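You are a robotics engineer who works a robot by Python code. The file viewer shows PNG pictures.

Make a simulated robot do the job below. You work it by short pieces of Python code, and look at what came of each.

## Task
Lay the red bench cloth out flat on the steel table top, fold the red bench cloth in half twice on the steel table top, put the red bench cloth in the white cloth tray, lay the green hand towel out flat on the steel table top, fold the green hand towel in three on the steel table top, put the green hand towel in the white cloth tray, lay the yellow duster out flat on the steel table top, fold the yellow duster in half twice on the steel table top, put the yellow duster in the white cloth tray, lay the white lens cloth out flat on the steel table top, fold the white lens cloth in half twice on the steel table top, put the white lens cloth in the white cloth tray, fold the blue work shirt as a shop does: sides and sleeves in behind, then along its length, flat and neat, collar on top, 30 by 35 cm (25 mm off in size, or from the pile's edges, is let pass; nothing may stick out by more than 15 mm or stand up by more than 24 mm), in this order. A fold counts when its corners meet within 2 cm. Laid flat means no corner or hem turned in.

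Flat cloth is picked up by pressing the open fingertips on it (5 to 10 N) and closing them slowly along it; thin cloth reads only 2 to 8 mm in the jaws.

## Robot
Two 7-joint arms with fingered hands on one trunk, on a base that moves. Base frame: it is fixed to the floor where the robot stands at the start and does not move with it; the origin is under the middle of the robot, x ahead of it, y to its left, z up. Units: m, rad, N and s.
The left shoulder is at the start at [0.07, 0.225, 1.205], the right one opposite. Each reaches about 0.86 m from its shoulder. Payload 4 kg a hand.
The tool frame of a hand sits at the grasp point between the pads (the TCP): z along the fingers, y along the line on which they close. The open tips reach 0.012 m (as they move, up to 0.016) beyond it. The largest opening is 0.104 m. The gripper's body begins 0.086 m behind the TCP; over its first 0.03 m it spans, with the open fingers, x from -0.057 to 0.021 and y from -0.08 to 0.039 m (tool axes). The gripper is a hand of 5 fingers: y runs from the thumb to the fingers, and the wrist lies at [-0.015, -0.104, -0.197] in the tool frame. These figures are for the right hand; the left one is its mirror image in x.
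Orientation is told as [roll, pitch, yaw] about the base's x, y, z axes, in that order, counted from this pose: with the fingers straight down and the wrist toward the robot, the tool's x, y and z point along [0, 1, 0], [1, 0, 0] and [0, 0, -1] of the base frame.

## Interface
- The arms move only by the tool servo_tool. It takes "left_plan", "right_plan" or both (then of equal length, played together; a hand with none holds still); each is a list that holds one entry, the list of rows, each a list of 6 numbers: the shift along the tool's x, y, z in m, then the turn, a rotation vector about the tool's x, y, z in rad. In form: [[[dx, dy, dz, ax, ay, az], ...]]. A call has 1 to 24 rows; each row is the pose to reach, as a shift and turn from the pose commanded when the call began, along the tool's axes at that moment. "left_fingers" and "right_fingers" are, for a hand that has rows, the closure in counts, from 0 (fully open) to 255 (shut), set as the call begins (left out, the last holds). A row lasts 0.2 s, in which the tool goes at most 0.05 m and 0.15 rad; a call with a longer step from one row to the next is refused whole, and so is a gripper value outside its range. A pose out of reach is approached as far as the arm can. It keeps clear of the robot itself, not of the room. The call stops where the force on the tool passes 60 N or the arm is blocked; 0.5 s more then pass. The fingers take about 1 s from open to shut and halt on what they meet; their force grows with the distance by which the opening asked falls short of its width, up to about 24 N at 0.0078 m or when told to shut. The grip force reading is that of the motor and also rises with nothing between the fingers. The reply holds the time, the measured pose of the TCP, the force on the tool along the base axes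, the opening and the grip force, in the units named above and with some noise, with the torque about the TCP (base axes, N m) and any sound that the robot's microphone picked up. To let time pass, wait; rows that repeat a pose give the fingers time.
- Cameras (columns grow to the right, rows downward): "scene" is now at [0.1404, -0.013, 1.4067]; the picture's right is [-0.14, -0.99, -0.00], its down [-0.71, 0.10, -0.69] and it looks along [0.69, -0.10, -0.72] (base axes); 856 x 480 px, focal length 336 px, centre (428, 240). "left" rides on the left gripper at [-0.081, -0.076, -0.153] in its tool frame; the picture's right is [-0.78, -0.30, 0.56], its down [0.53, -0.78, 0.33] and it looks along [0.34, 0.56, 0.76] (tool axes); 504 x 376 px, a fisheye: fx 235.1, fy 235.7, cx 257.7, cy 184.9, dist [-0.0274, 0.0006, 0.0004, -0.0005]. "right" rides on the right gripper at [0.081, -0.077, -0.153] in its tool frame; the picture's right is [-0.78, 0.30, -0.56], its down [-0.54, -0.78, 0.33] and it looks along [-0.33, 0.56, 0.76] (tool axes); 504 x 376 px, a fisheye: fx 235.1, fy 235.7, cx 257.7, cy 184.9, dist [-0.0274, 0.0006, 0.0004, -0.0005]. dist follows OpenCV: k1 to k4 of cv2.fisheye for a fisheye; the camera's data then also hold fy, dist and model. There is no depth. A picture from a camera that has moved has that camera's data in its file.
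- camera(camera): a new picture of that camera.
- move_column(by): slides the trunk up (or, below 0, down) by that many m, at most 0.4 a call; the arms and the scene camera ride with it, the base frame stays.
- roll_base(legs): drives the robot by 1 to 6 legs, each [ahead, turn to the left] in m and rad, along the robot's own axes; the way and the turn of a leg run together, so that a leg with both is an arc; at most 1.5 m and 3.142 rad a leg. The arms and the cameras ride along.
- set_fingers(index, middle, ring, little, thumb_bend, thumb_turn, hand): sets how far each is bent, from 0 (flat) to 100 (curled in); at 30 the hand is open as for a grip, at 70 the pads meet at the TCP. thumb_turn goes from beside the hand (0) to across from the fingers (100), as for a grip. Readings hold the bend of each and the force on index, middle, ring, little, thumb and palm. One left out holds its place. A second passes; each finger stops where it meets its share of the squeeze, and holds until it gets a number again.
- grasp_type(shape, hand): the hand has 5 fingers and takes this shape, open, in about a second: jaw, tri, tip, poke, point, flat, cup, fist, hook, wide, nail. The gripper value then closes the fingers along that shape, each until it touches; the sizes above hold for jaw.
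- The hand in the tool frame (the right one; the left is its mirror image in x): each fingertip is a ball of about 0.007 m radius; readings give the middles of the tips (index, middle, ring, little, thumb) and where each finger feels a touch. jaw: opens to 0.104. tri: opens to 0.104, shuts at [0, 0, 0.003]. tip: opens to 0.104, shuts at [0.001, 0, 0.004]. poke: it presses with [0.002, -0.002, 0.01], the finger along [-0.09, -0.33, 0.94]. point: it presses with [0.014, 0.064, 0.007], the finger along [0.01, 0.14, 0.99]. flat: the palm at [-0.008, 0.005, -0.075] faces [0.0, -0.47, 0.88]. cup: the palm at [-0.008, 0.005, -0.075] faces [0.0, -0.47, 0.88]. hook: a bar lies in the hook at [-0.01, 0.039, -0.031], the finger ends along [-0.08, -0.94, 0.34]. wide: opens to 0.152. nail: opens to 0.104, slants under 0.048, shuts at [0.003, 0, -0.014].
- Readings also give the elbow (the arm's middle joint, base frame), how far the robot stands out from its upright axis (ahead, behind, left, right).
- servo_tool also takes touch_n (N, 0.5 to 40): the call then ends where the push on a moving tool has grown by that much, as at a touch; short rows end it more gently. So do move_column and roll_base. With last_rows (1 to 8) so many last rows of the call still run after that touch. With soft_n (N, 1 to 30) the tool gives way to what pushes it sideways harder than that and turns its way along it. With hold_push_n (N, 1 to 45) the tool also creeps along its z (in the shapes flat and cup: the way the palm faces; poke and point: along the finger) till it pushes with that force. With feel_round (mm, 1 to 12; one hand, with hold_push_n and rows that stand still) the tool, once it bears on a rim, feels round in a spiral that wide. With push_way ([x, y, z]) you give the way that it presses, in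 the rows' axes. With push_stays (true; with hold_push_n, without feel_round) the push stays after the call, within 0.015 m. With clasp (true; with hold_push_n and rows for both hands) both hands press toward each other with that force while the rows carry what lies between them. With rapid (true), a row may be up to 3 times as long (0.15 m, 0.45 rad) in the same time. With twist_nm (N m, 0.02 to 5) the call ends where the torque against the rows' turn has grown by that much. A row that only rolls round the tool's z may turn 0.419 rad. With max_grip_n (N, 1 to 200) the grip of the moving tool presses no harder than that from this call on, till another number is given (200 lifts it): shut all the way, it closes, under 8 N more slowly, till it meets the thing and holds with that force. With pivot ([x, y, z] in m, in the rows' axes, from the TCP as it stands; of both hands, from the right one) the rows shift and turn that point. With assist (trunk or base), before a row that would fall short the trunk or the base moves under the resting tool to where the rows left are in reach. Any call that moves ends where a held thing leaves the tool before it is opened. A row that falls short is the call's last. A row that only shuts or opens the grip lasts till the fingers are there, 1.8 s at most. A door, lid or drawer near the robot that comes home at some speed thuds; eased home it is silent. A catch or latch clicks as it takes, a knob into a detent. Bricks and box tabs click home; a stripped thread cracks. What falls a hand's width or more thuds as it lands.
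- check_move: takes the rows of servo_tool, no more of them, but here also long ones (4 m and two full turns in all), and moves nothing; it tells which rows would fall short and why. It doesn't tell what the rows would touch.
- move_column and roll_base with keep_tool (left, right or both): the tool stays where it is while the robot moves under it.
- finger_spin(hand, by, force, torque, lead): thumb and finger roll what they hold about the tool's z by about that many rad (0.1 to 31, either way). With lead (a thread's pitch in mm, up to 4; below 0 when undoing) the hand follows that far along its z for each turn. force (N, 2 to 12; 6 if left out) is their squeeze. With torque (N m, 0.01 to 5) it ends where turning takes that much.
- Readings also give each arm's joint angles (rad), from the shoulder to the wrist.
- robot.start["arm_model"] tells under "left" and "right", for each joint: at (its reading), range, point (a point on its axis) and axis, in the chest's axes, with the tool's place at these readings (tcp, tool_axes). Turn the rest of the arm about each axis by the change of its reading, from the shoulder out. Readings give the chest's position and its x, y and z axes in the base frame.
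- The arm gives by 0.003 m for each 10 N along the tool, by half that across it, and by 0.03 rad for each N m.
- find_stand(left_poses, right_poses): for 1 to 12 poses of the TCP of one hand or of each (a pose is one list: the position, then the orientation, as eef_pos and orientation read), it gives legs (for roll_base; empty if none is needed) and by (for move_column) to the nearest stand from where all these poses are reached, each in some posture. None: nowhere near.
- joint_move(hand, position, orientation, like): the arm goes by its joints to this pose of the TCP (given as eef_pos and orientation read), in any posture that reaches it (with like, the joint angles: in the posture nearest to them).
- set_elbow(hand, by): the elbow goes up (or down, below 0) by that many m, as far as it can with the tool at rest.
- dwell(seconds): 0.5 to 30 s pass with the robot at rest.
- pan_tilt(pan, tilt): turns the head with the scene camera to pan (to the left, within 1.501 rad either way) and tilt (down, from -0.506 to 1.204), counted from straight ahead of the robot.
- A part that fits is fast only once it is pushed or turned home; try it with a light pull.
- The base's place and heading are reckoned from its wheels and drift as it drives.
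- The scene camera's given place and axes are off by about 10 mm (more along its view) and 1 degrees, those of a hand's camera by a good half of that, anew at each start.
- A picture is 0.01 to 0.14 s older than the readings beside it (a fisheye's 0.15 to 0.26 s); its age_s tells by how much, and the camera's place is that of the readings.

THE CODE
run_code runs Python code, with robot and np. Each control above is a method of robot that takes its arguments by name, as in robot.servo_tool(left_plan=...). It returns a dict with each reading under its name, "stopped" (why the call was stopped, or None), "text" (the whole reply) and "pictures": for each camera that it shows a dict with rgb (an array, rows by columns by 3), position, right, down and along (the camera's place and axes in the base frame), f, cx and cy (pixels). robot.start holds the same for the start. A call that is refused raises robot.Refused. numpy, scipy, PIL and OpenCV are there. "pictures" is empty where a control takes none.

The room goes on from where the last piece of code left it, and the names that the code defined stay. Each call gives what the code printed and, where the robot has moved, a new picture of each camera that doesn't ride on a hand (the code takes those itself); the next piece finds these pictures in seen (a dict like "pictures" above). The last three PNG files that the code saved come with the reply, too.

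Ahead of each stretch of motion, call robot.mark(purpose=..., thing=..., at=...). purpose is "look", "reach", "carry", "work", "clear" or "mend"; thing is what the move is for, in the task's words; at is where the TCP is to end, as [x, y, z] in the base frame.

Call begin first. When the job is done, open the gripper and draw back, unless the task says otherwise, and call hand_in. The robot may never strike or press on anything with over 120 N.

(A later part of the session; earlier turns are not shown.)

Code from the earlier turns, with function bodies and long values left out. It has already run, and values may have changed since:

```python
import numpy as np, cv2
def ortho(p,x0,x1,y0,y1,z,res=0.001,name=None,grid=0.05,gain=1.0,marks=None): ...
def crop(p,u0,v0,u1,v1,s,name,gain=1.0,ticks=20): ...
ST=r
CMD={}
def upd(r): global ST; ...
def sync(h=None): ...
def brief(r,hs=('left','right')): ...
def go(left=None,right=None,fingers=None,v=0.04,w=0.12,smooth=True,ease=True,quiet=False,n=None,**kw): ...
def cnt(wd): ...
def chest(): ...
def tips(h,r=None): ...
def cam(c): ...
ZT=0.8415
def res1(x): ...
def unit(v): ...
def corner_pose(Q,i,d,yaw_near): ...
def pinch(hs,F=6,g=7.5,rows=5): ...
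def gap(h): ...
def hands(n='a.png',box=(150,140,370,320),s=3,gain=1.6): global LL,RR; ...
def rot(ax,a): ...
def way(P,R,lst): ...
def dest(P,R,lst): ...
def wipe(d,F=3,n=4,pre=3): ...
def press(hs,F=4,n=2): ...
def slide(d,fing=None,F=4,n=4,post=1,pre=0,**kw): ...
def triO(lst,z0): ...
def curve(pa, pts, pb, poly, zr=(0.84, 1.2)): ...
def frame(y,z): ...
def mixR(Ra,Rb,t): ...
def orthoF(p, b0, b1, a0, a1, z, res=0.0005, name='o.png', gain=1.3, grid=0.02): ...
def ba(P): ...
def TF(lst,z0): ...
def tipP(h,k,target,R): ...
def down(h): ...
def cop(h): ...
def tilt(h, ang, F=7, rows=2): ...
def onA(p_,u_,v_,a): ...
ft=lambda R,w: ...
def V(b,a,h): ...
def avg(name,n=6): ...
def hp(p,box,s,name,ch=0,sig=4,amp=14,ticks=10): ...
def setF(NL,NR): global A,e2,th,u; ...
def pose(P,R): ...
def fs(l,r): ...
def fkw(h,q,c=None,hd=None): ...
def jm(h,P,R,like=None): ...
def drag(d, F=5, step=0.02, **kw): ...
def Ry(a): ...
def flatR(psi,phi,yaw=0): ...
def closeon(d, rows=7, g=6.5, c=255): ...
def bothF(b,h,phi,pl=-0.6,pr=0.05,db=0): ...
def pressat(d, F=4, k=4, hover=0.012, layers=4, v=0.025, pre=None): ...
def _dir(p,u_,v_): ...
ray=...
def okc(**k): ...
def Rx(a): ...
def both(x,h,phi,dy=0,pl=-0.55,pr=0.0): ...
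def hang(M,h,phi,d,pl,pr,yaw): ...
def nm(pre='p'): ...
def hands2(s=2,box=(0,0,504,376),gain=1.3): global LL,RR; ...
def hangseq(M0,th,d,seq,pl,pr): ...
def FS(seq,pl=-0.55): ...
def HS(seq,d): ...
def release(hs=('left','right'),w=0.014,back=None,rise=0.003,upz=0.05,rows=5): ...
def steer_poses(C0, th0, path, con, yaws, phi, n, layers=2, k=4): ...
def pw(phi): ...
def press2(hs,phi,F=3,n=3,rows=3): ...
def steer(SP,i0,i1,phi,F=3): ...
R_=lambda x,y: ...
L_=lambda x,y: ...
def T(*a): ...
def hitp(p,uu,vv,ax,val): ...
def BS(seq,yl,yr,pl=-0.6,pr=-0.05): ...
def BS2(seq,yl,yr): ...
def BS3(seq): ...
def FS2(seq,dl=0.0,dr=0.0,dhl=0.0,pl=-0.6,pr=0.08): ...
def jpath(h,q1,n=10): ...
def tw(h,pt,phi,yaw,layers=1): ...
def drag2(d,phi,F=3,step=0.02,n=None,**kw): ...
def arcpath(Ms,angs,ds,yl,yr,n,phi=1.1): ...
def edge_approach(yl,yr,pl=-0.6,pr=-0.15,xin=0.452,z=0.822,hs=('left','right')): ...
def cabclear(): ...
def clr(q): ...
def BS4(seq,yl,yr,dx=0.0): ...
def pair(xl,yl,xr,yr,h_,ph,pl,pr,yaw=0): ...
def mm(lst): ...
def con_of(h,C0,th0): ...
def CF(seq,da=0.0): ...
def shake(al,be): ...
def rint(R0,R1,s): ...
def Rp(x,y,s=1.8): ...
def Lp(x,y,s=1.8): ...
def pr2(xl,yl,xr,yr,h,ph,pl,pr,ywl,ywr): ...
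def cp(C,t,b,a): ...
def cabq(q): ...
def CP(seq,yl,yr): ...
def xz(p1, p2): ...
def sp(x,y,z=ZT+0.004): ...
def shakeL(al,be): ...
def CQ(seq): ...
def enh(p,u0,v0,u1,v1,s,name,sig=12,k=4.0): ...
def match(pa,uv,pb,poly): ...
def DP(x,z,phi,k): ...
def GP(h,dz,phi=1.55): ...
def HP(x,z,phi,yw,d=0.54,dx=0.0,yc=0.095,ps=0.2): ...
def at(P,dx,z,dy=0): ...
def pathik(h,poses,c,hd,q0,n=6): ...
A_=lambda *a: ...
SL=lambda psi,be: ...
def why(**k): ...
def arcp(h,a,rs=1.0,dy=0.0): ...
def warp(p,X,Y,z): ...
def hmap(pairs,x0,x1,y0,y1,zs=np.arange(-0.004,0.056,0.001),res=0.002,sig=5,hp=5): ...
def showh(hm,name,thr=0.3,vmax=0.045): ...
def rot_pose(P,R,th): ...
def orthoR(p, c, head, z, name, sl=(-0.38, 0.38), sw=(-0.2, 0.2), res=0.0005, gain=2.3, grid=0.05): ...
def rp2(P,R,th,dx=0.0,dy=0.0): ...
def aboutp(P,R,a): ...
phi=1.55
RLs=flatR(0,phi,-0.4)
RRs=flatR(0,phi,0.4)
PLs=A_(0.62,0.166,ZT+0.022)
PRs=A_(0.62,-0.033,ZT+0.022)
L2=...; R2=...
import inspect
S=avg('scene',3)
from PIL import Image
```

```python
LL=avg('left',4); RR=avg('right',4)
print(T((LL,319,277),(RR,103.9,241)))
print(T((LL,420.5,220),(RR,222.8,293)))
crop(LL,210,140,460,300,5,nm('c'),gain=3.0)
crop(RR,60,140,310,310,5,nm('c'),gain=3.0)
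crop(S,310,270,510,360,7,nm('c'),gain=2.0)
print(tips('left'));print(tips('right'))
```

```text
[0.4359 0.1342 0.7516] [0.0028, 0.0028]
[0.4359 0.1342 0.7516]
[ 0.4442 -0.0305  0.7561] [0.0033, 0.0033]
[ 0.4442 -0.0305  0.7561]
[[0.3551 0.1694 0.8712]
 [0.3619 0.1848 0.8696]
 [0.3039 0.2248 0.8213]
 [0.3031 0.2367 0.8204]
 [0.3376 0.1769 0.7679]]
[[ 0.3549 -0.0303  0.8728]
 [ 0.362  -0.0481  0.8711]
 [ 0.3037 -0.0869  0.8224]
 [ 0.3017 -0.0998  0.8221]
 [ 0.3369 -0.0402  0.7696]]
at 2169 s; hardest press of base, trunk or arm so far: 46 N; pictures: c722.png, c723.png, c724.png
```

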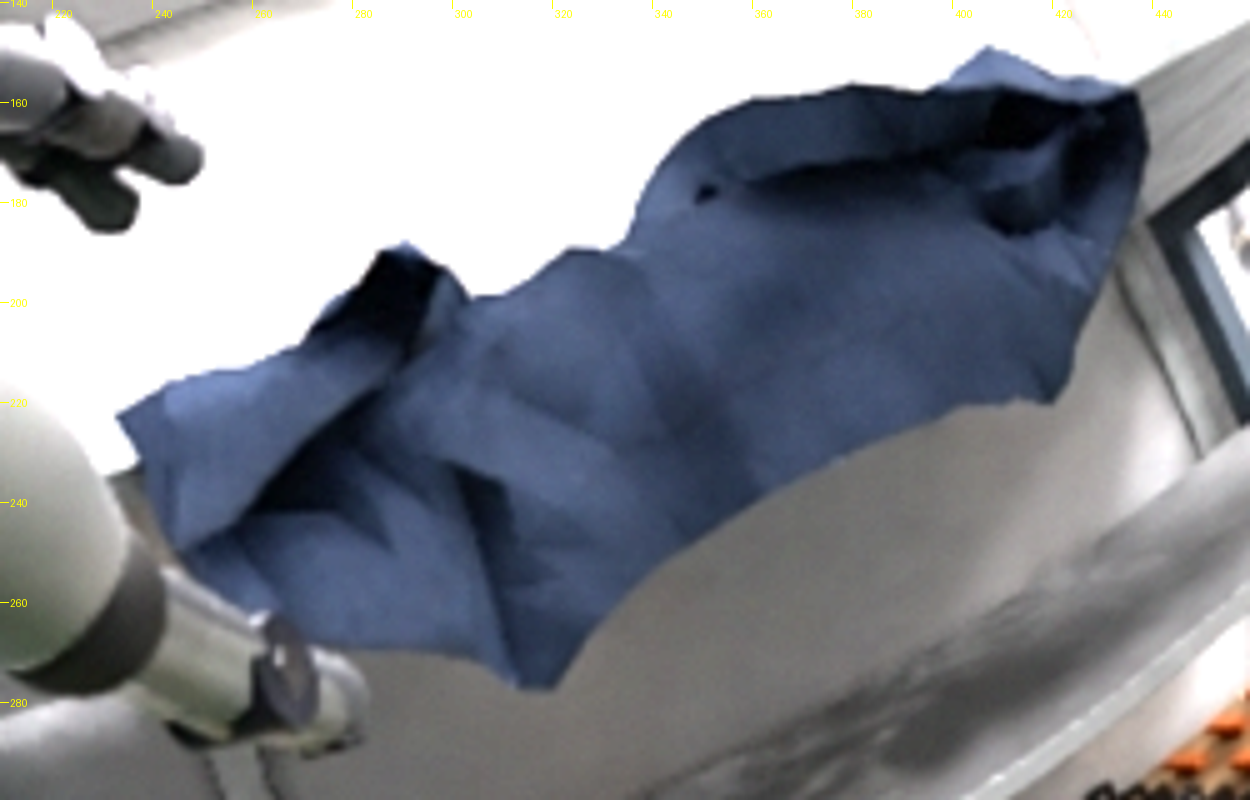

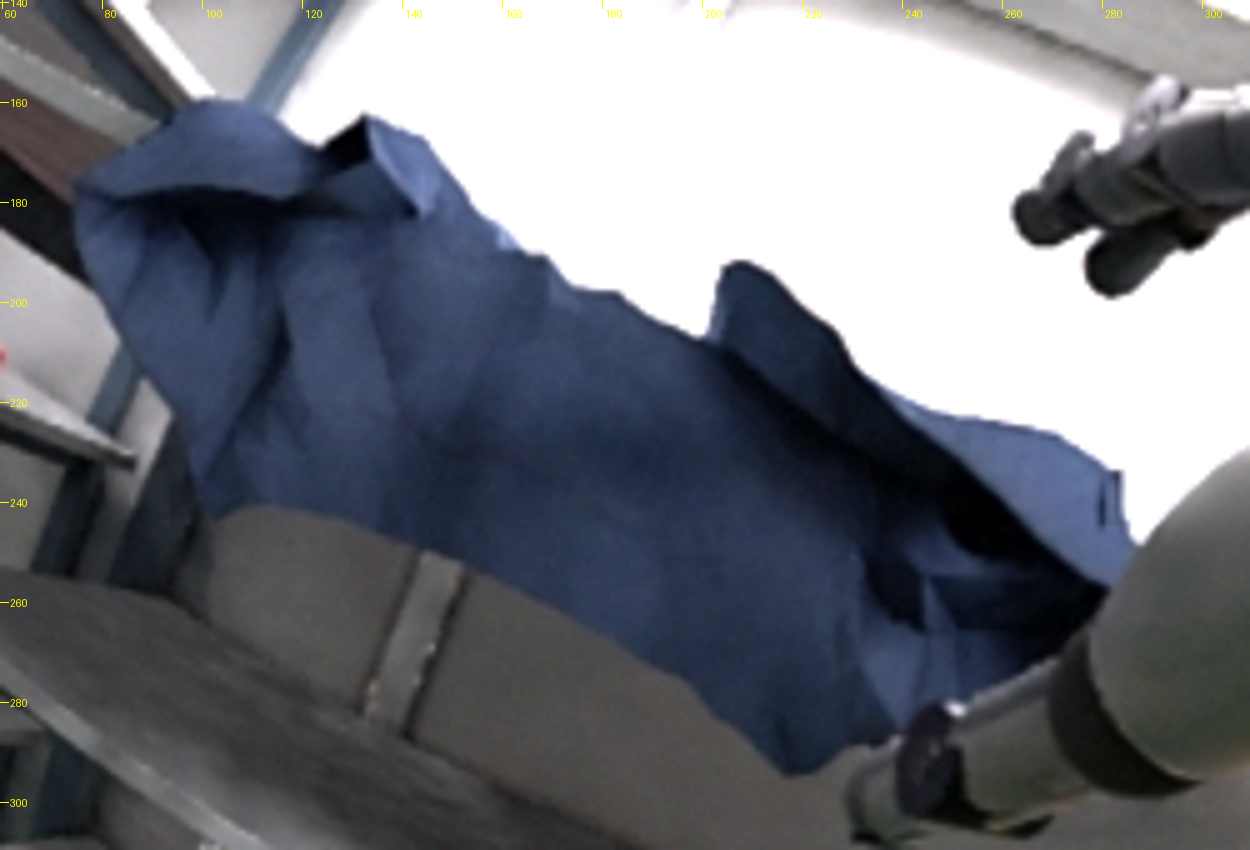

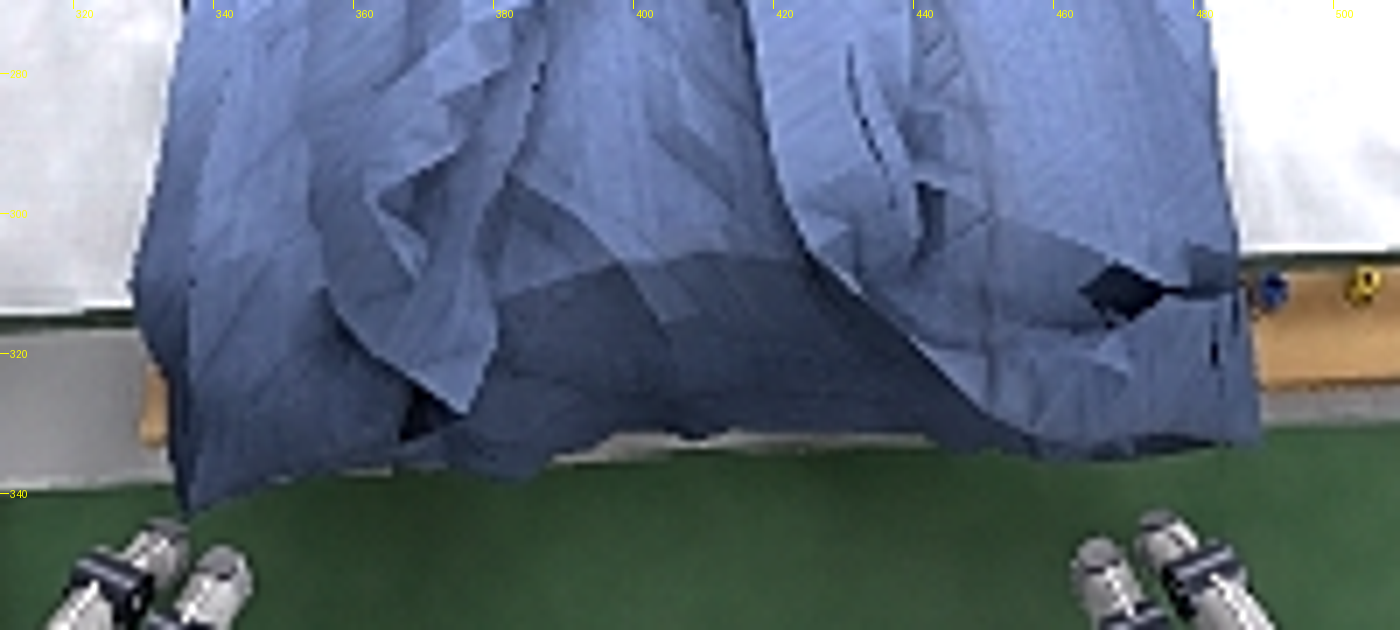

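```python
print('L corner');T((LL,245,250),(RR,74,177),(S,336.5,343))
print('L corner2');T((RR,74,177),(S,336.5,343))
print('R corner');T((LL,437,158),(RR,281,257),(S,489,332))
print('R corner2');T((LL,437,158),(S,489,332))
print('L flap tip');T((LL,290,188),(RR,133,163))
print('L flap tip2');T((LL,288,210),(RR,143,182),(S,376,328))
# outline of lower edge, assuming x = edge-0.005
def atx(p,uu,vv,x):
    r=ray(p,uu,vv); o=np.array(p['position']); 
    r=np.array(r[1]) if isinstance(r,tuple) else np.array(r)
    return o+r*(x-o[0])/r[0]
for (a,b) in [(319,277),(305,271),(285,269),(262,262),(340,253),(360,240),(380,230),(400,221),(420,220),(428,197),(437,175)]:
    print('LL',a,b,np.round(atx(LL,a,b,0.436),3),np.round(atx(LL,a,b,0.41),3))
for (a,b) in [(102,243),(92,220),(80,195),(74,177),(120,241),(160,256),(195,275),(218,294),(240,287),(262,277),(281,257)]:
    print('RR',a,b,np.round(atx(RR,a,b,0.436),3),np.round(atx(RR,a,b,0.41),3))
ortho(S,0.36,1.12,-0.2,0.35,ZT+0.008,res=0.0006,name=nm('o'),grid=0.05,gain=2.0)
```

```text
L corner
[0.3961 0.1984 0.8061] [0.0012, 0.0008, 0.0008]
L corner2
[0.3957 0.1974 0.8064] [0.0002, 0.0002]
R corner
[ 0.4081 -0.081   0.8177] [0.0046, 0.0059, 0.0032]
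R corner2
[ 0.4098 -0.0854  0.8154] [0.0015, 0.0015]
L flap tip
[0.408  0.129  0.8576] [0.0009, 0.0009]
L flap tip2
[0.419  0.1246 0.8391] [0.0156, 0.0153, 0.0085]
LL 319 277 [0.436 0.134 0.749] [0.41  0.137 0.75 ]
LL 305 271 [0.436 0.147 0.762] [0.41  0.148 0.763]
LL 285 269 [0.436 0.168 0.773] [0.41  0.168 0.773]
LL 262 262 [0.436 0.191 0.791] [0.41  0.188 0.789]
LL 340 253 [0.436 0.1   0.765] [0.41  0.105 0.766]
LL 360 240 [0.436 0.07  0.769] [0.41  0.078 0.769]
LL 380 230 [0.436 0.039 0.769] [0.41  0.05  0.769]
LL 400 221 [0.436 0.006 0.767] [0.41  0.021 0.767]
LL 420 220 [ 0.436 -0.025  0.754] [ 0.41  -0.007  0.755]
LL 428 197 [ 0.436 -0.056  0.776] [ 0.41  -0.036  0.775]
LL 437 175 [ 0.436 -0.093  0.797] [ 0.41  -0.07   0.794]
RR 102 243 [0.436 0.136 0.751] [0.41  0.121 0.754]
RR 92 220 [0.436 0.166 0.77 ] [0.41  0.148 0.772]
RR 80 195 [0.436 0.206 0.792] [0.41  0.184 0.791]
RR 74 177 [0.436 0.236 0.81 ] [0.41  0.211 0.808]
RR 120 241 [0.436 0.112 0.765] [0.41  0.099 0.767]
RR 160 256 [0.436 0.054 0.772] [0.41  0.047 0.773]
RR 195 275 [0.436 0.007 0.768] [0.41  0.004 0.769]
RR 218 294 [ 0.436 -0.026  0.757] [ 0.41  -0.026  0.759]
RR 240 287 [ 0.436 -0.046  0.774] [ 0.41  -0.045  0.775]
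RR 262 277 [ 0.436 -0.067  0.793] [ 0.41  -0.063  0.793]
RR 281 257 [ 0.436 -0.081  0.824] [ 0.41  -0.076  0.82 ]
at 2169 s; hardest press of base, trunk or arm so far: 46 N; pictures: o725.png
```

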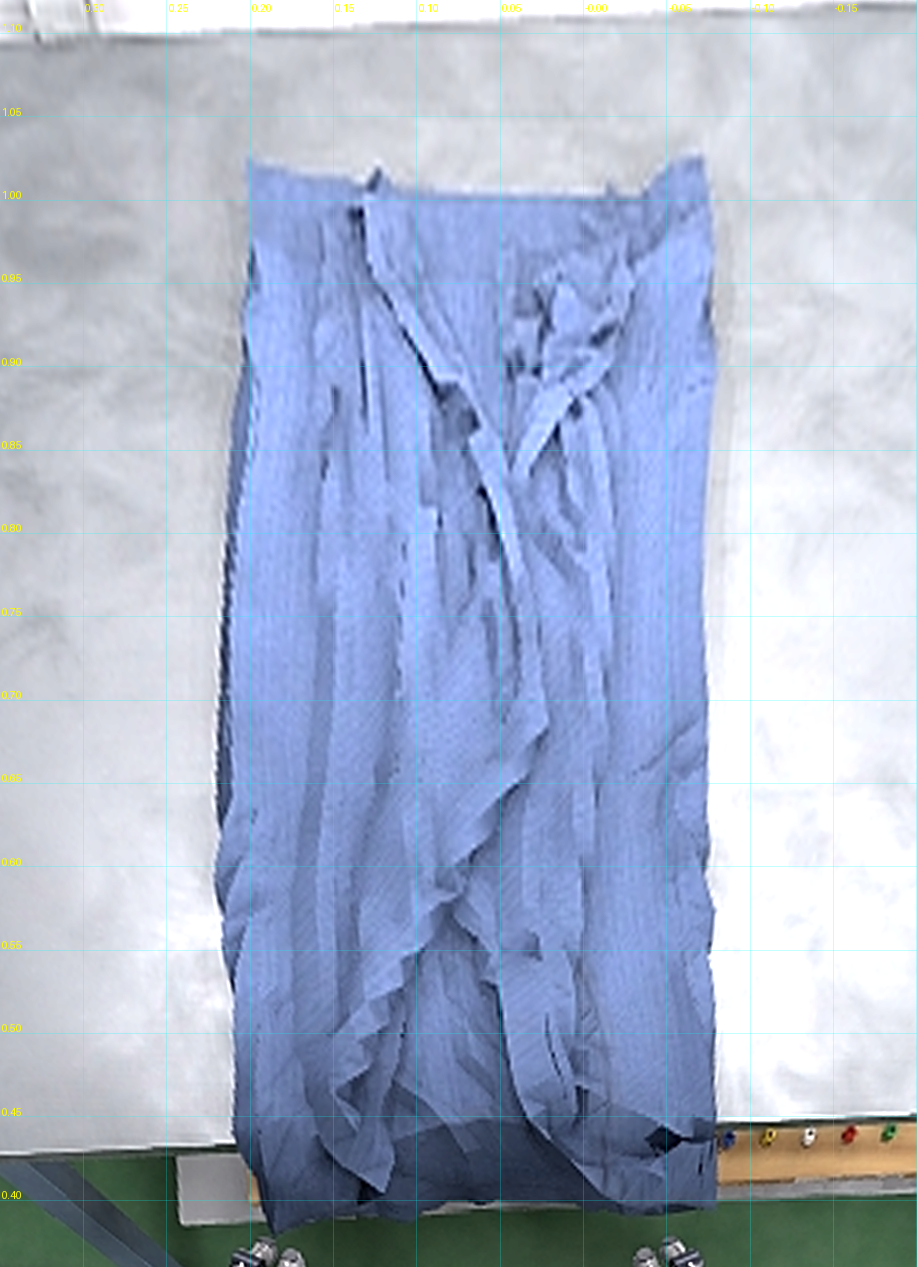

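```python
YC=0.058; DD=0.216; EX=0.4455; DX=-0.0085
l,r=HP(0.46,0.82,0.1,0,d=DD,dx=DX,yc=YC,ps=0.35); print(np.round(l[0],4),np.round(r[0],4)); print(np.round(l[1],2))
l,r=HP(0.46,0.82,0.1,0.04,d=DD,yc=YC,ps=0.35); print(np.round(l[0],4),np.round(r[0],4)); print(np.round(l[1],2))
def PP(pts,ps=0.35,d=None,yw=0.0,dx=0.0,yc=None):
    Ls=[];Rs=[]
    for p in pts:
        l,r=HP(p[0],p[1],p[2],yw,d=d or DD,dx=dx,yc=YC if yc is None else yc,ps=ps); Ls.append(l);Rs.append(r)
    return dict(left=Ls,right=Rs)
for ph in (0.2,0.1,0.0):
    k=PP([(0.40,0.818,ph),(EX+0.018,0.818,ph),(EX-0.017,0.852,ph),(0.39,0.93,0.45),(0.38,1.04,0.75)])
    print(ph,okc(**k)); why(**k)
print(cabclear(), chest())
```

```text
[0.4558 0.166  0.82  ] [ 0.4642 -0.05    0.82  ]
[[ 0.34  0.1   0.93]
 [ 0.94  0.   -0.34]
 [-0.03  1.   -0.09]]
[0.46  0.166 0.82 ] [ 0.46 -0.05  0.82]
[[ 0.38  0.1   0.92]
 [ 0.92 -0.   -0.38]
 [-0.03  1.   -0.09]]
0.2 False
0.1 False
0.0 False
0.334 (array([0.0364, 0.0368, 1.2274]), 0.003)
at 2169 s; hardest press of base, trunk or arm so far: 46 N; pictures: scene
```

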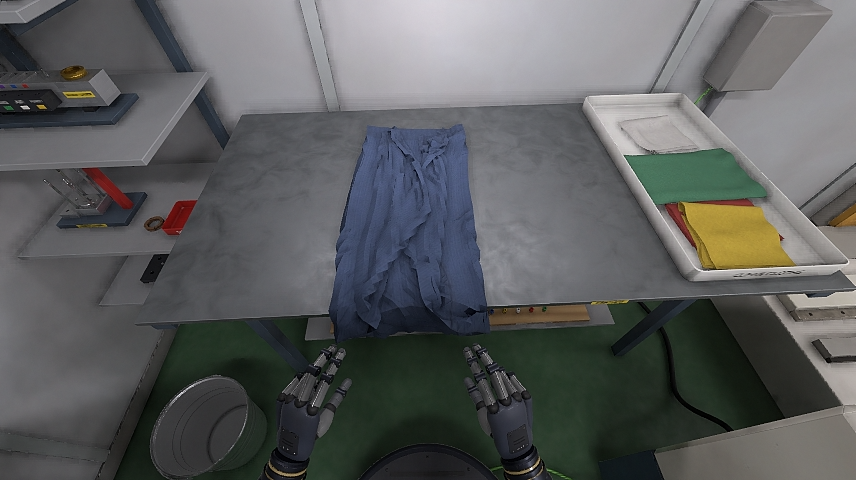

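```python
for ph in (0.2,0.1,0.0):
    k=PP([(0.40,0.818,ph),(EX+0.018,0.818,ph),(EX-0.017,0.852,ph)],dx=DX)
    print(ph,okc(**k), why(**k))
k=PP([(0.40,0.818,0.1),(EX+0.018,0.818,0.1),(EX-0.017,0.852,0.1),(0.39,0.93,0.45),(0.38,1.04,0.75)],dx=DX)
print(why(**k))
k=PP([(0.40,0.818,0.1),(EX+0.018,0.818,0.1),(EX-0.017,0.852,0.1),(0.41,0.93,0.45),(0.42,1.06,0.9)],dx=DX)
print(why(**k))
```

```text
0.2 True []
0.1 True []
0.0 True []
['left hand would fall short: row 5 (row 5: joint 4 at its end (1 is at the shoulder); short by 0.057 m and 0.157 rad; the last pose is in reach with the trunk moved by 0.1 m; with assist the robot looks for a place from which the r', 'right hand would fall short: row 5 (row 5: joint 4 at its end (1 is at the shoulder); short by 0.05 m and 0.14 rad; the last pose is in reach with the trunk moved by 0.1 m; with assist the robot looks for a place from which the ro']
['left hand would fall short: row 5 (row 5: joint 4 at its end (1 is at the shoulder); short by 0.075 m and 0.262 rad; the last pose is in reach with the trunk moved by 0.15 m; with assist the robot looks for a place from which the ', 'right hand would fall short: row 5 (row 5: joint 4 at its end (1 is at the shoulder); short by 0.067 m and 0.244 rad; the last pose is in reach with the trunk moved by 0.15 m; with assist the robot looks for a place from which the']
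at 2169 s; hardest press of base, trunk or arm so far: 46 N; pictures: scene
```

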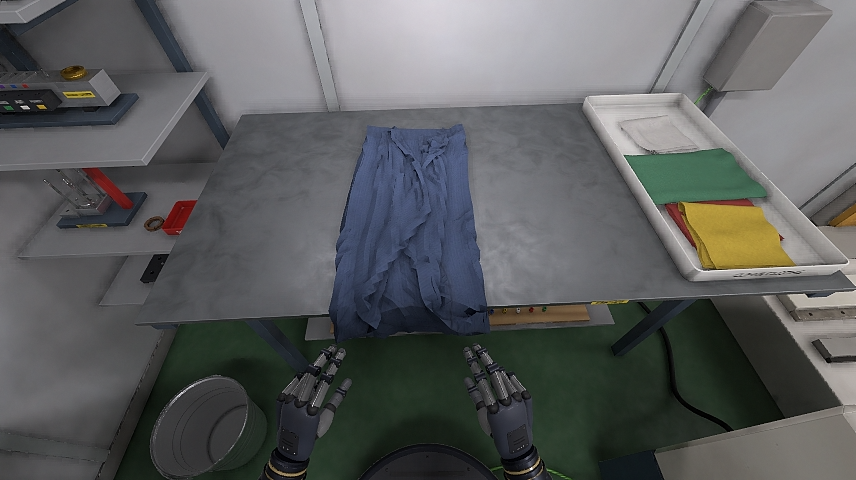

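```python
robot.mark(purpose='reach',thing='blue work shirt',at=[0.428,0.166,0.852])
k=PP([(0.385,0.817,0.12),(EX+0.008,0.818,0.1)],dx=DX)
if okc(**k):
    go(**k,fingers={'left':0,'right':0},v=0.025,w=0.1)
print(tips('left'));print(tips('right'))
hands2(s=1.8,gain=2.2)
S=cam('scene'); crop(S,290,250,530,400,6,nm('c'),gain=1.8)
```

```text
left p [0.4474, 0.164, 0.8199] o [-0.305, -1.472, -0.048] F [0.0, 0.4, 0.6] w 0.0981 gf 0.1 ff [0.1, 0.0, 0.0, 0.0, 0.1, 0.0] el [0.018, 0.3281, 0.9132]
right p [0.4595, -0.0509, 0.8185] o [0.386, -1.474, -0.038] F [0.7, 0.0, -1.4] w 0.0981 gf 0.1 ff [0.0, 0.0, 0.0, 0.1, 0.0, 0.0] el [0.0333, -0.2332, 0.9079]
t 2170.8 stopped None 
[[0.4534 0.1544 0.8766]
 [0.4598 0.1695 0.8778]
 [0.4035 0.2069 0.8173]
 [0.402  0.2188 0.8164]
 [0.4436 0.1636 0.7607]]
[[ 0.465  -0.042   0.8768]
 [ 0.4716 -0.0574  0.8754]
 [ 0.4156 -0.0934  0.8154]
 [ 0.4127 -0.1062  0.8149]
 [ 0.4562 -0.0495  0.7604]]
at 2173 s; hardest press of base, trunk or arm so far: 46 N; pictures: scene, h726.png, c727.png
```

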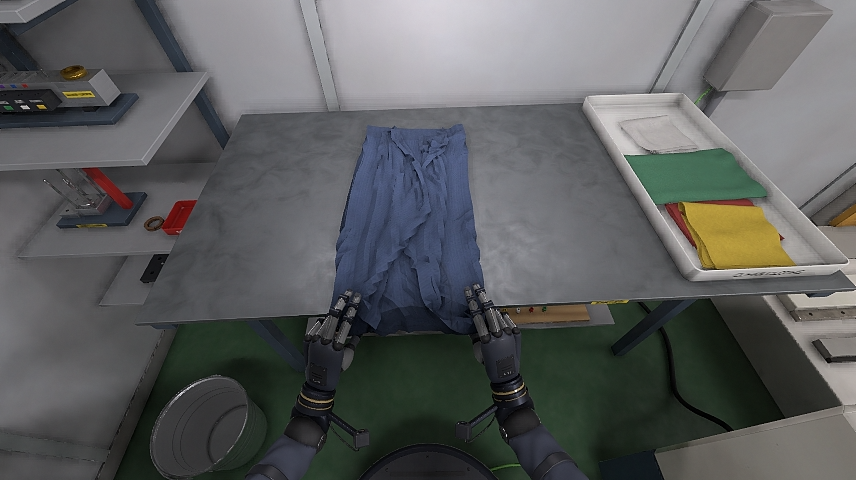

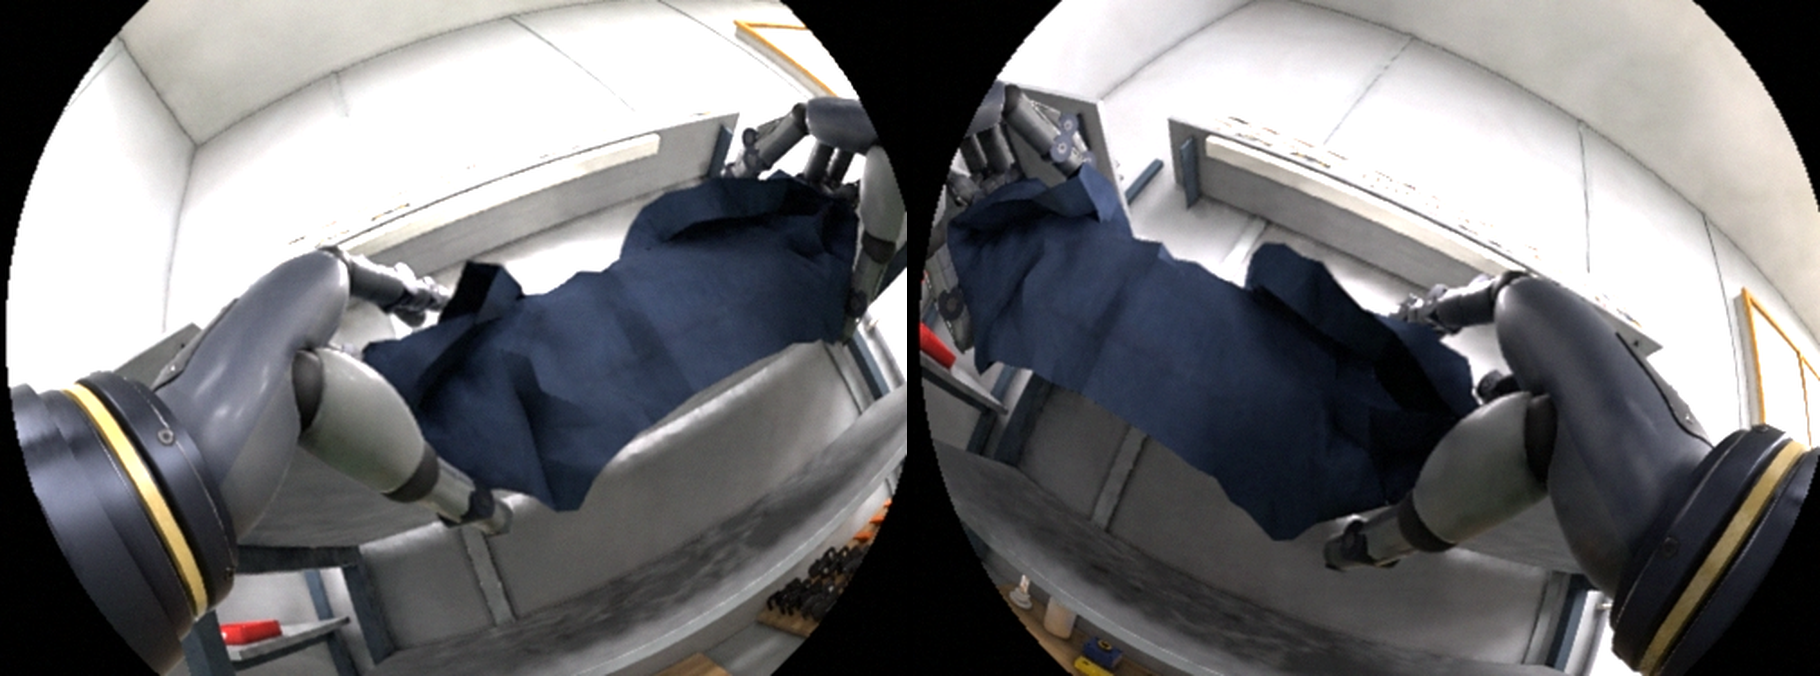

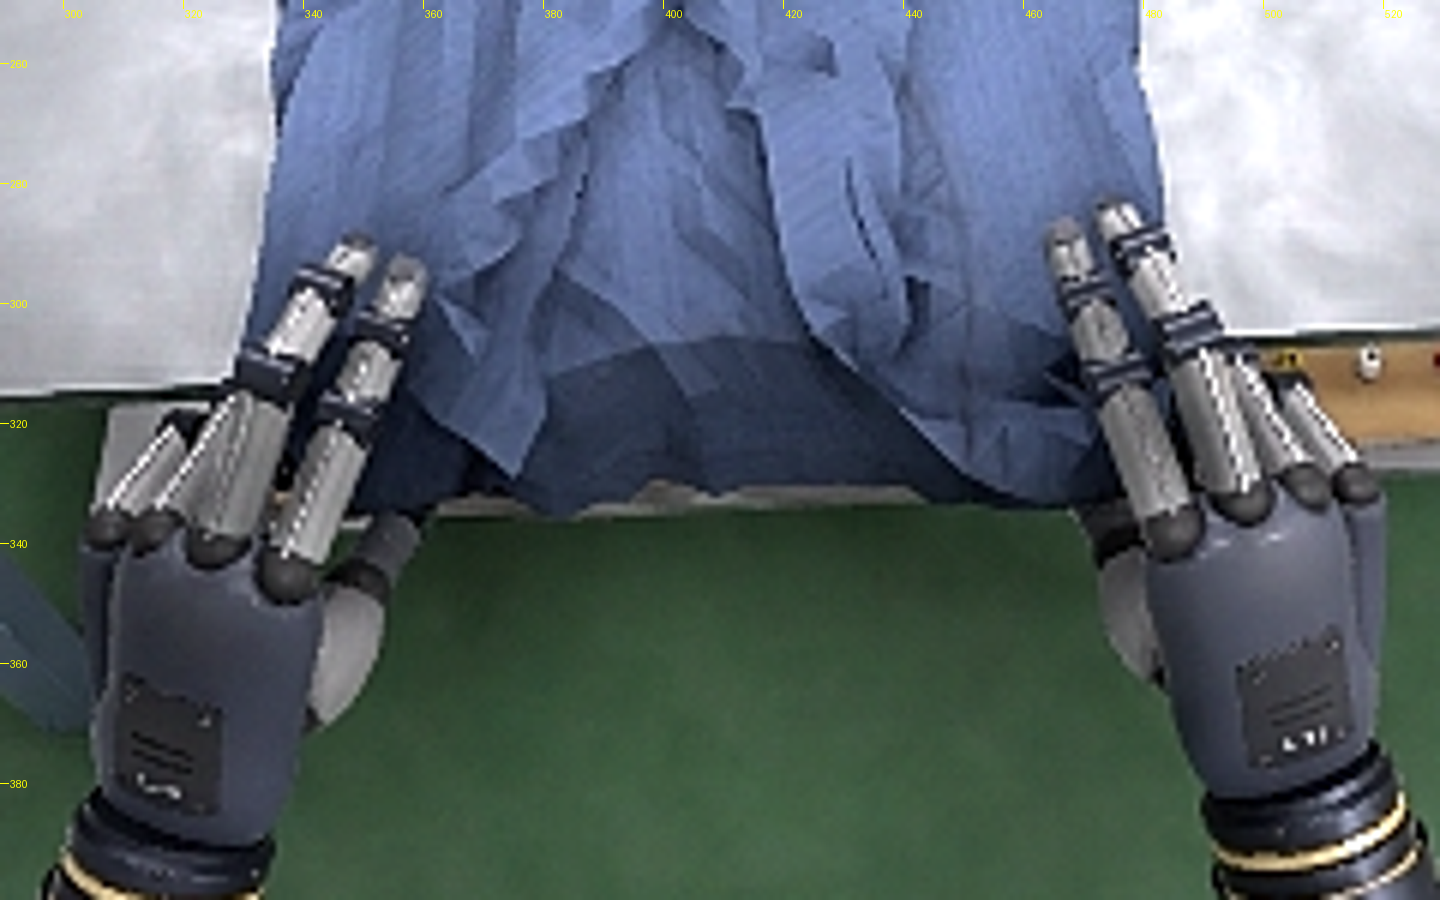

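```python
k=PP([(EX+0.006,0.830,0.1)],dx=DX)
go(**k,fingers={'left':cnt(0.076),'right':cnt(0.076)},n=2,quiet=True)
k=PP([(EX-0.006,0.840,0.1)],dx=DX)
go(**k,fingers={'left':cnt(0.05),'right':cnt(0.05)},n=3)
print(tips('left'));print(tips('right'))
hands2(s=1.8,gain=2.2)
S=cam('scene'); crop(S,290,250,530,400,6,nm('c'),gain=1.8)
```

```text
left p [0.4342, 0.1651, 0.8405] o [-0.301, -1.471, -0.053] F [0.2, -0.2, -0.6] w 0.0495 gf 0.1 ff [0.0, 0.0, 0.0, 0.0, 0.1, 0.0] el [-0.0028, 0.3332, 0.9222]
right p [0.4464, -0.0521, 0.8406] o [0.38, -1.475, -0.029] F [-0.8, 0.2, 0.0] w 0.052 gf 3.3 ff [0.0, 0.1, 0.0, 0.0, 0.0, 0.1] el [0.0139, -0.2411, 0.9156]
t 2177.5 stopped None 
[[0.4384 0.1552 0.8721]
 [0.4443 0.1722 0.8722]
 [0.3896 0.208  0.8383]
 [0.3885 0.221  0.8373]
 [0.4329 0.1638 0.8082]]
[[ 0.4503 -0.0424  0.873 ]
 [ 0.4568 -0.0596  0.8709]
 [ 0.4026 -0.0948  0.8375]
 [ 0.3998 -0.1075  0.837 ]
 [ 0.4471 -0.0506  0.8051]]
at 2178 s; hardest press of base, trunk or arm so far: 46 N; pictures: scene, h728.png, c729.png
```

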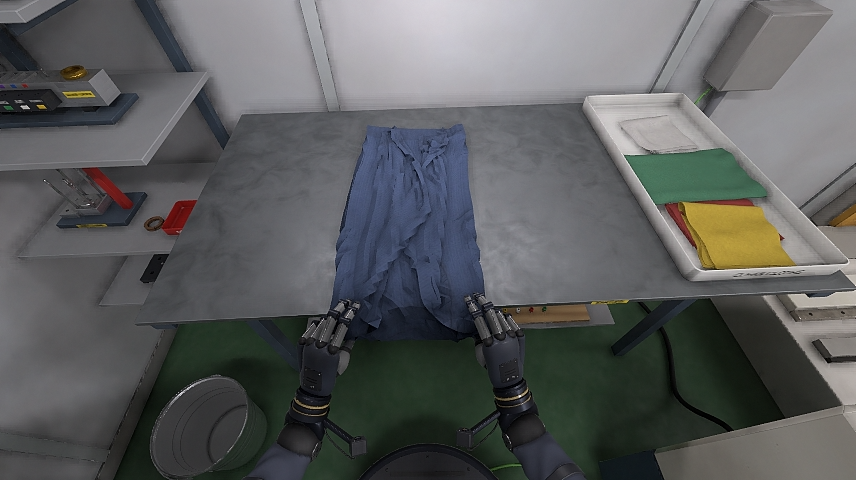

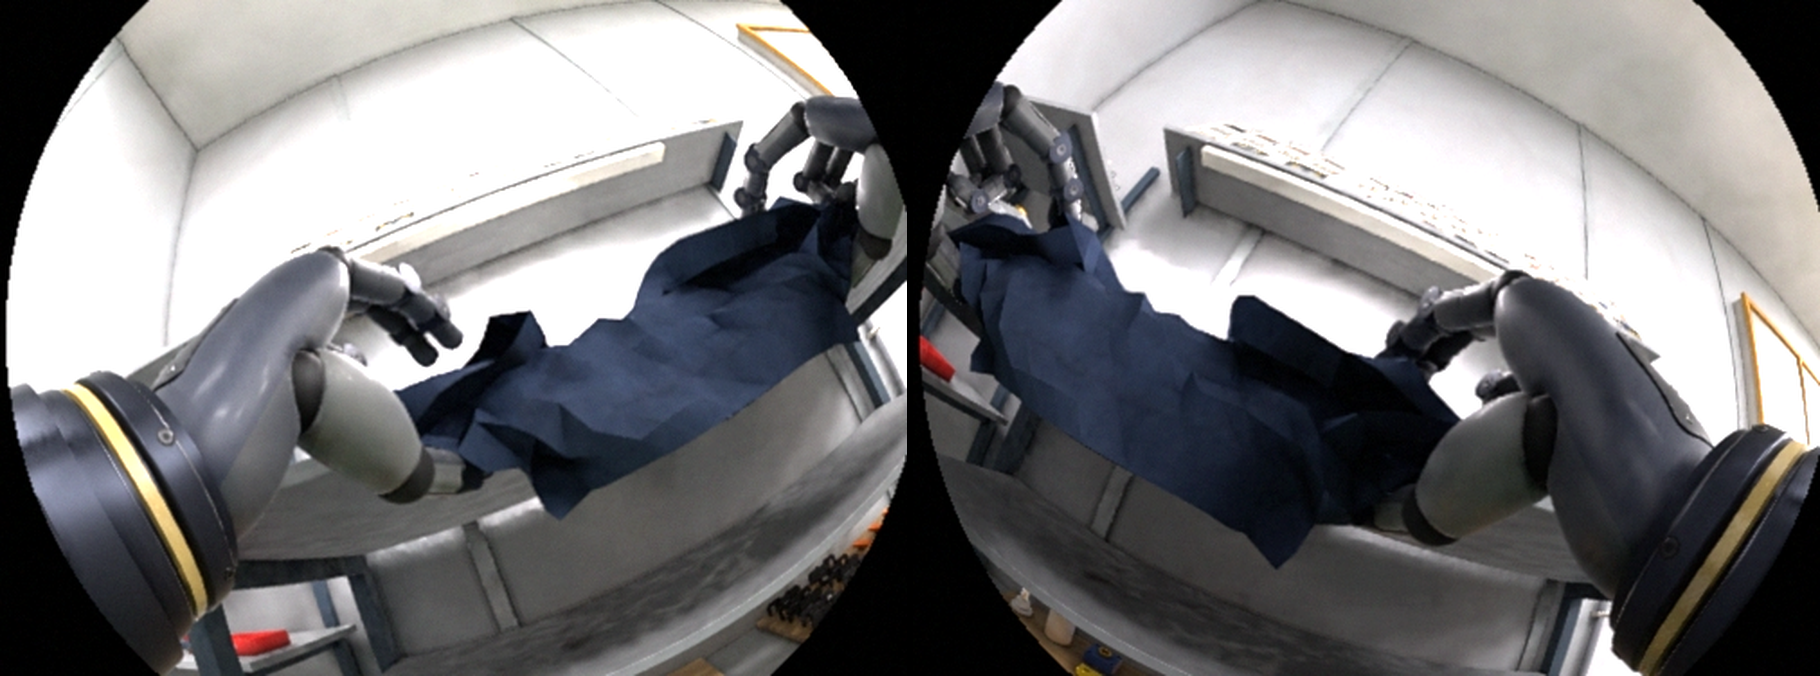

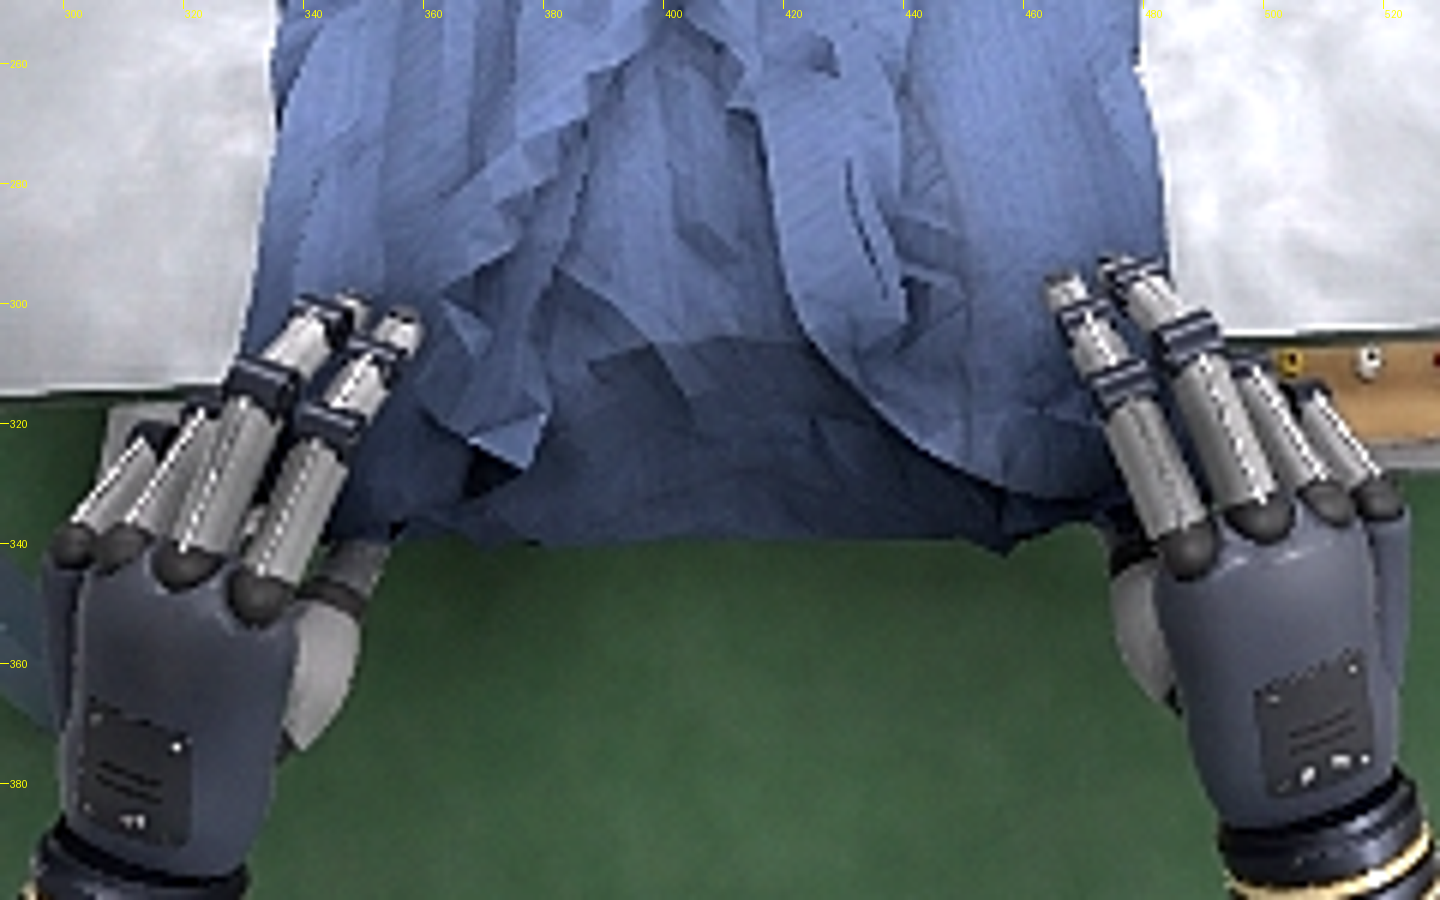

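```python
k=PP([(EX-0.0155,0.846,0.1)],dx=DX)
go(**k,fingers={'left':cnt(0.028),'right':cnt(0.028)},n=3)
print(tips('left'));print(tips('right'))
hands2(s=1.8,gain=2.4)
```

```text
left p [0.4239, 0.1665, 0.847] o [-0.302, -1.471, -0.051] F [1.1, -0.7, -0.8] w 0.0314 gf 6.4 ff [0.1, 0.0, 0.1, 0.0, 0.0, 0.0] el [-0.0119, 0.3367, 0.9248]
right p [0.4362, -0.0499, 0.847] o [0.387, -1.475, -0.034] F [0.0, 0.3, 0.1] w 0.0301 gf 0.1 ff [0.0, 0.0, 0.0, 0.0, 0.0, 0.0] el [0.0058, -0.25, 0.9153]
t 2178.9 stopped None 
[[0.4262 0.1566 0.8683]
 [0.433  0.1734 0.8674]
 [0.3792 0.2094 0.8448]
 [0.3782 0.2224 0.8438]
 [0.4243 0.165  0.8236]]
[[ 0.439  -0.0403  0.8681]
 [ 0.445  -0.0573  0.8682]
 [ 0.3927 -0.0906  0.8441]
 [ 0.3897 -0.1054  0.8433]
 [ 0.4371 -0.049   0.8245]]
at 2179 s; hardest press of base, trunk or arm so far: 46 N; pictures: scene, h730.png
```

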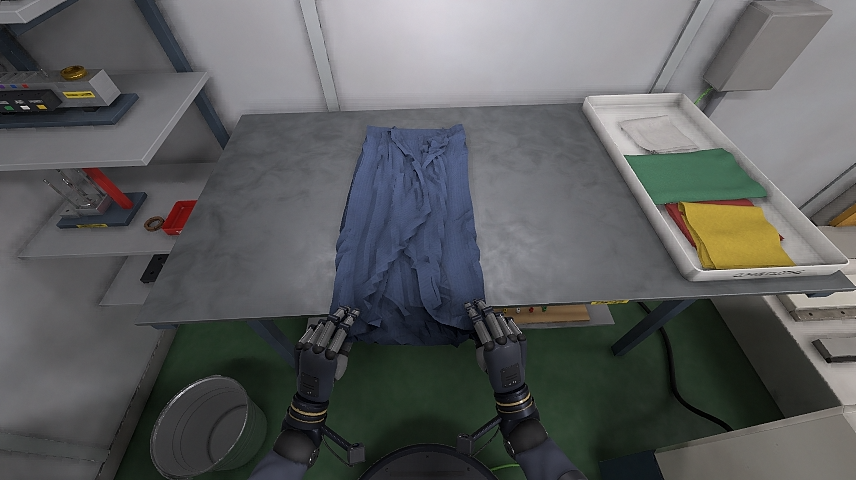

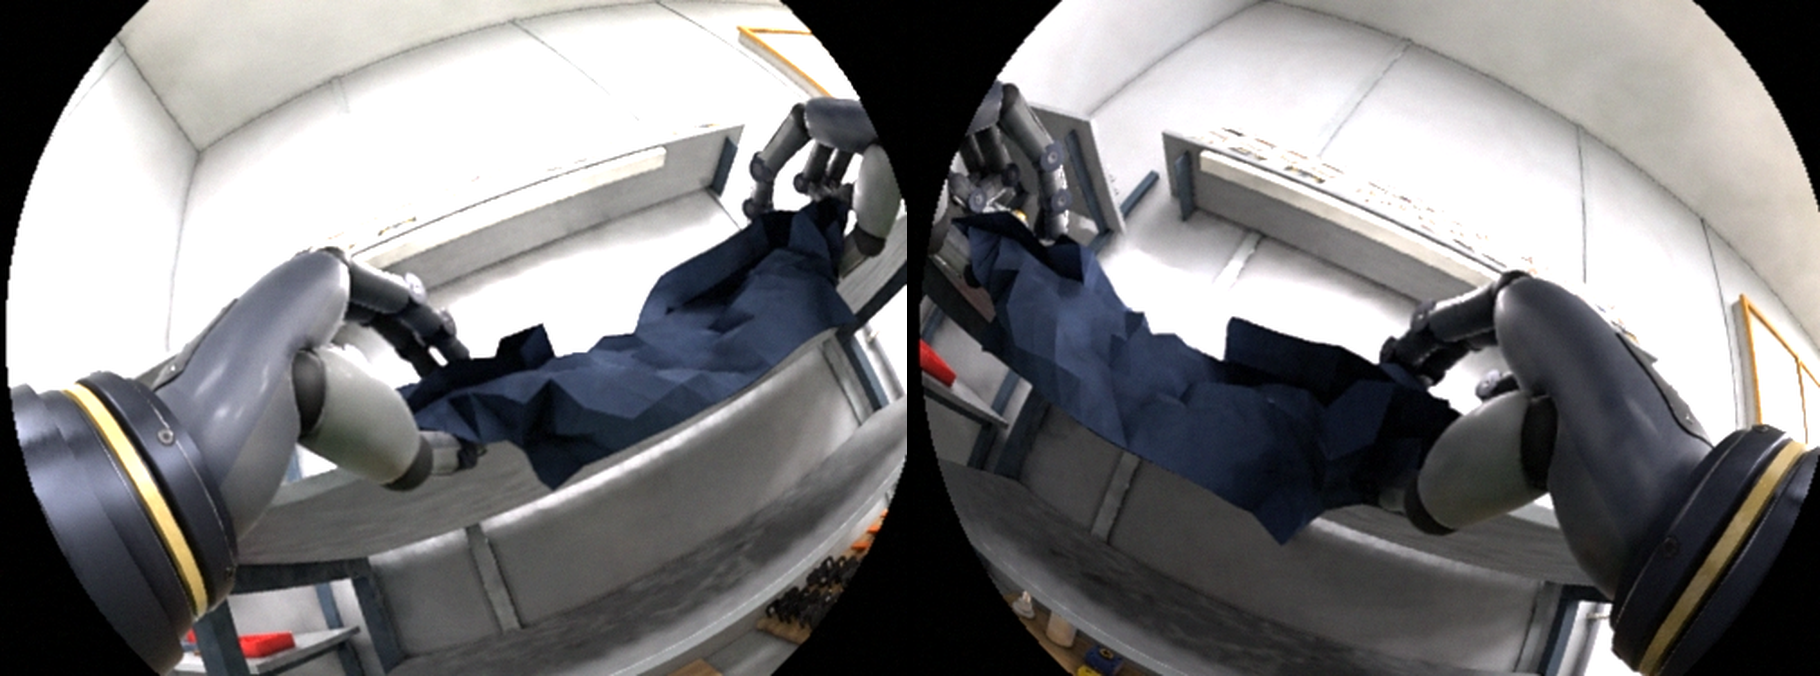

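```python
k=PP([(EX-0.0155,0.852,0.1)],dx=DX)
closeon(k,rows=7,g=11)
upd(robot.dwell(seconds=0.5))
print(gap('left'),gap('right'))
print(tips('left'));print(tips('right'))
hands2(s=1.8,gain=2.4)
S=avg('scene',3); crop(S,290,250,530,400,6,nm('c'),gain=1.8)
```

```text
Traceback (most recent call last):
  File "code786", line 2, in <module>
    closeon(k,rows=7,g=11)
    ~~~~~~~^^^^^^^^^^^^^^^
  File "code194", line 7, in closeon
    pts=np.array([P]+[np.array(x) for x in w]); ts=np.linspace(0,len(w),rows-1)[1:]
                      ~~~~~~~~^^^
ValueError: setting an array element with a sequence. The requested array has an inhomogeneous shape after 2 dimensions. The detected shape was (2, 3) + inhomogeneous part.
at 2179 s; hardest press of base, trunk or arm so far: 46 N; pictures: none, as the robot has not moved
```

```python
closeon({h:[k[h][0][0]] for h in k},rows=7,g=11)
print(gap('left'),gap('right'))
print(tips('left'));print(tips('right'))
hands2(s=1.8,gain=2.4)
S=avg('scene',3); crop(S,290,250,530,400,6,nm('c'),gain=1.8)
```

```text
left p [0.425, 0.1664, 0.8531] o [-0.305, -1.471, -0.049] F [0.8, 0.2, -0.3] w 0.0003 gf 11.5 ff [0.0, 0.0, 0.0, 0.1, 0.0, 0.0] el [-0.0142, 0.338, 0.9289]
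right p [0.4345, -0.0508, 0.8517] o [0.387, -1.475, -0.034] F [-0.2, -0.5, 0.4] w 0.0001 gf 10.5 ff [0.0, 0.1, 0.0, 0.1, 0.1, 0.0] el [0.001, -0.251, 0.9217]
t 2181.2 stopped None 
left gap [0.0173, 0.0177]
right gap [0.0184, 0.0185]
[0.0173, 0.0177] [0.0184, 0.0185]
[[0.4273 0.1564 0.8568]
 [0.4335 0.1728 0.8566]
 [0.3804 0.2091 0.8504]
 [0.3786 0.2217 0.8503]
 [0.4278 0.1649 0.8418]]
[[ 0.4355 -0.0415  0.8555]
 [ 0.4426 -0.056   0.8555]
 [ 0.3898 -0.0927  0.8493]
 [ 0.388  -0.1063  0.848 ]
 [ 0.4374 -0.0495  0.839 ]]
at 2184 s; hardest press of base, trunk or arm so far: 46 N; pictures: scene, h731.png, c732.png
```

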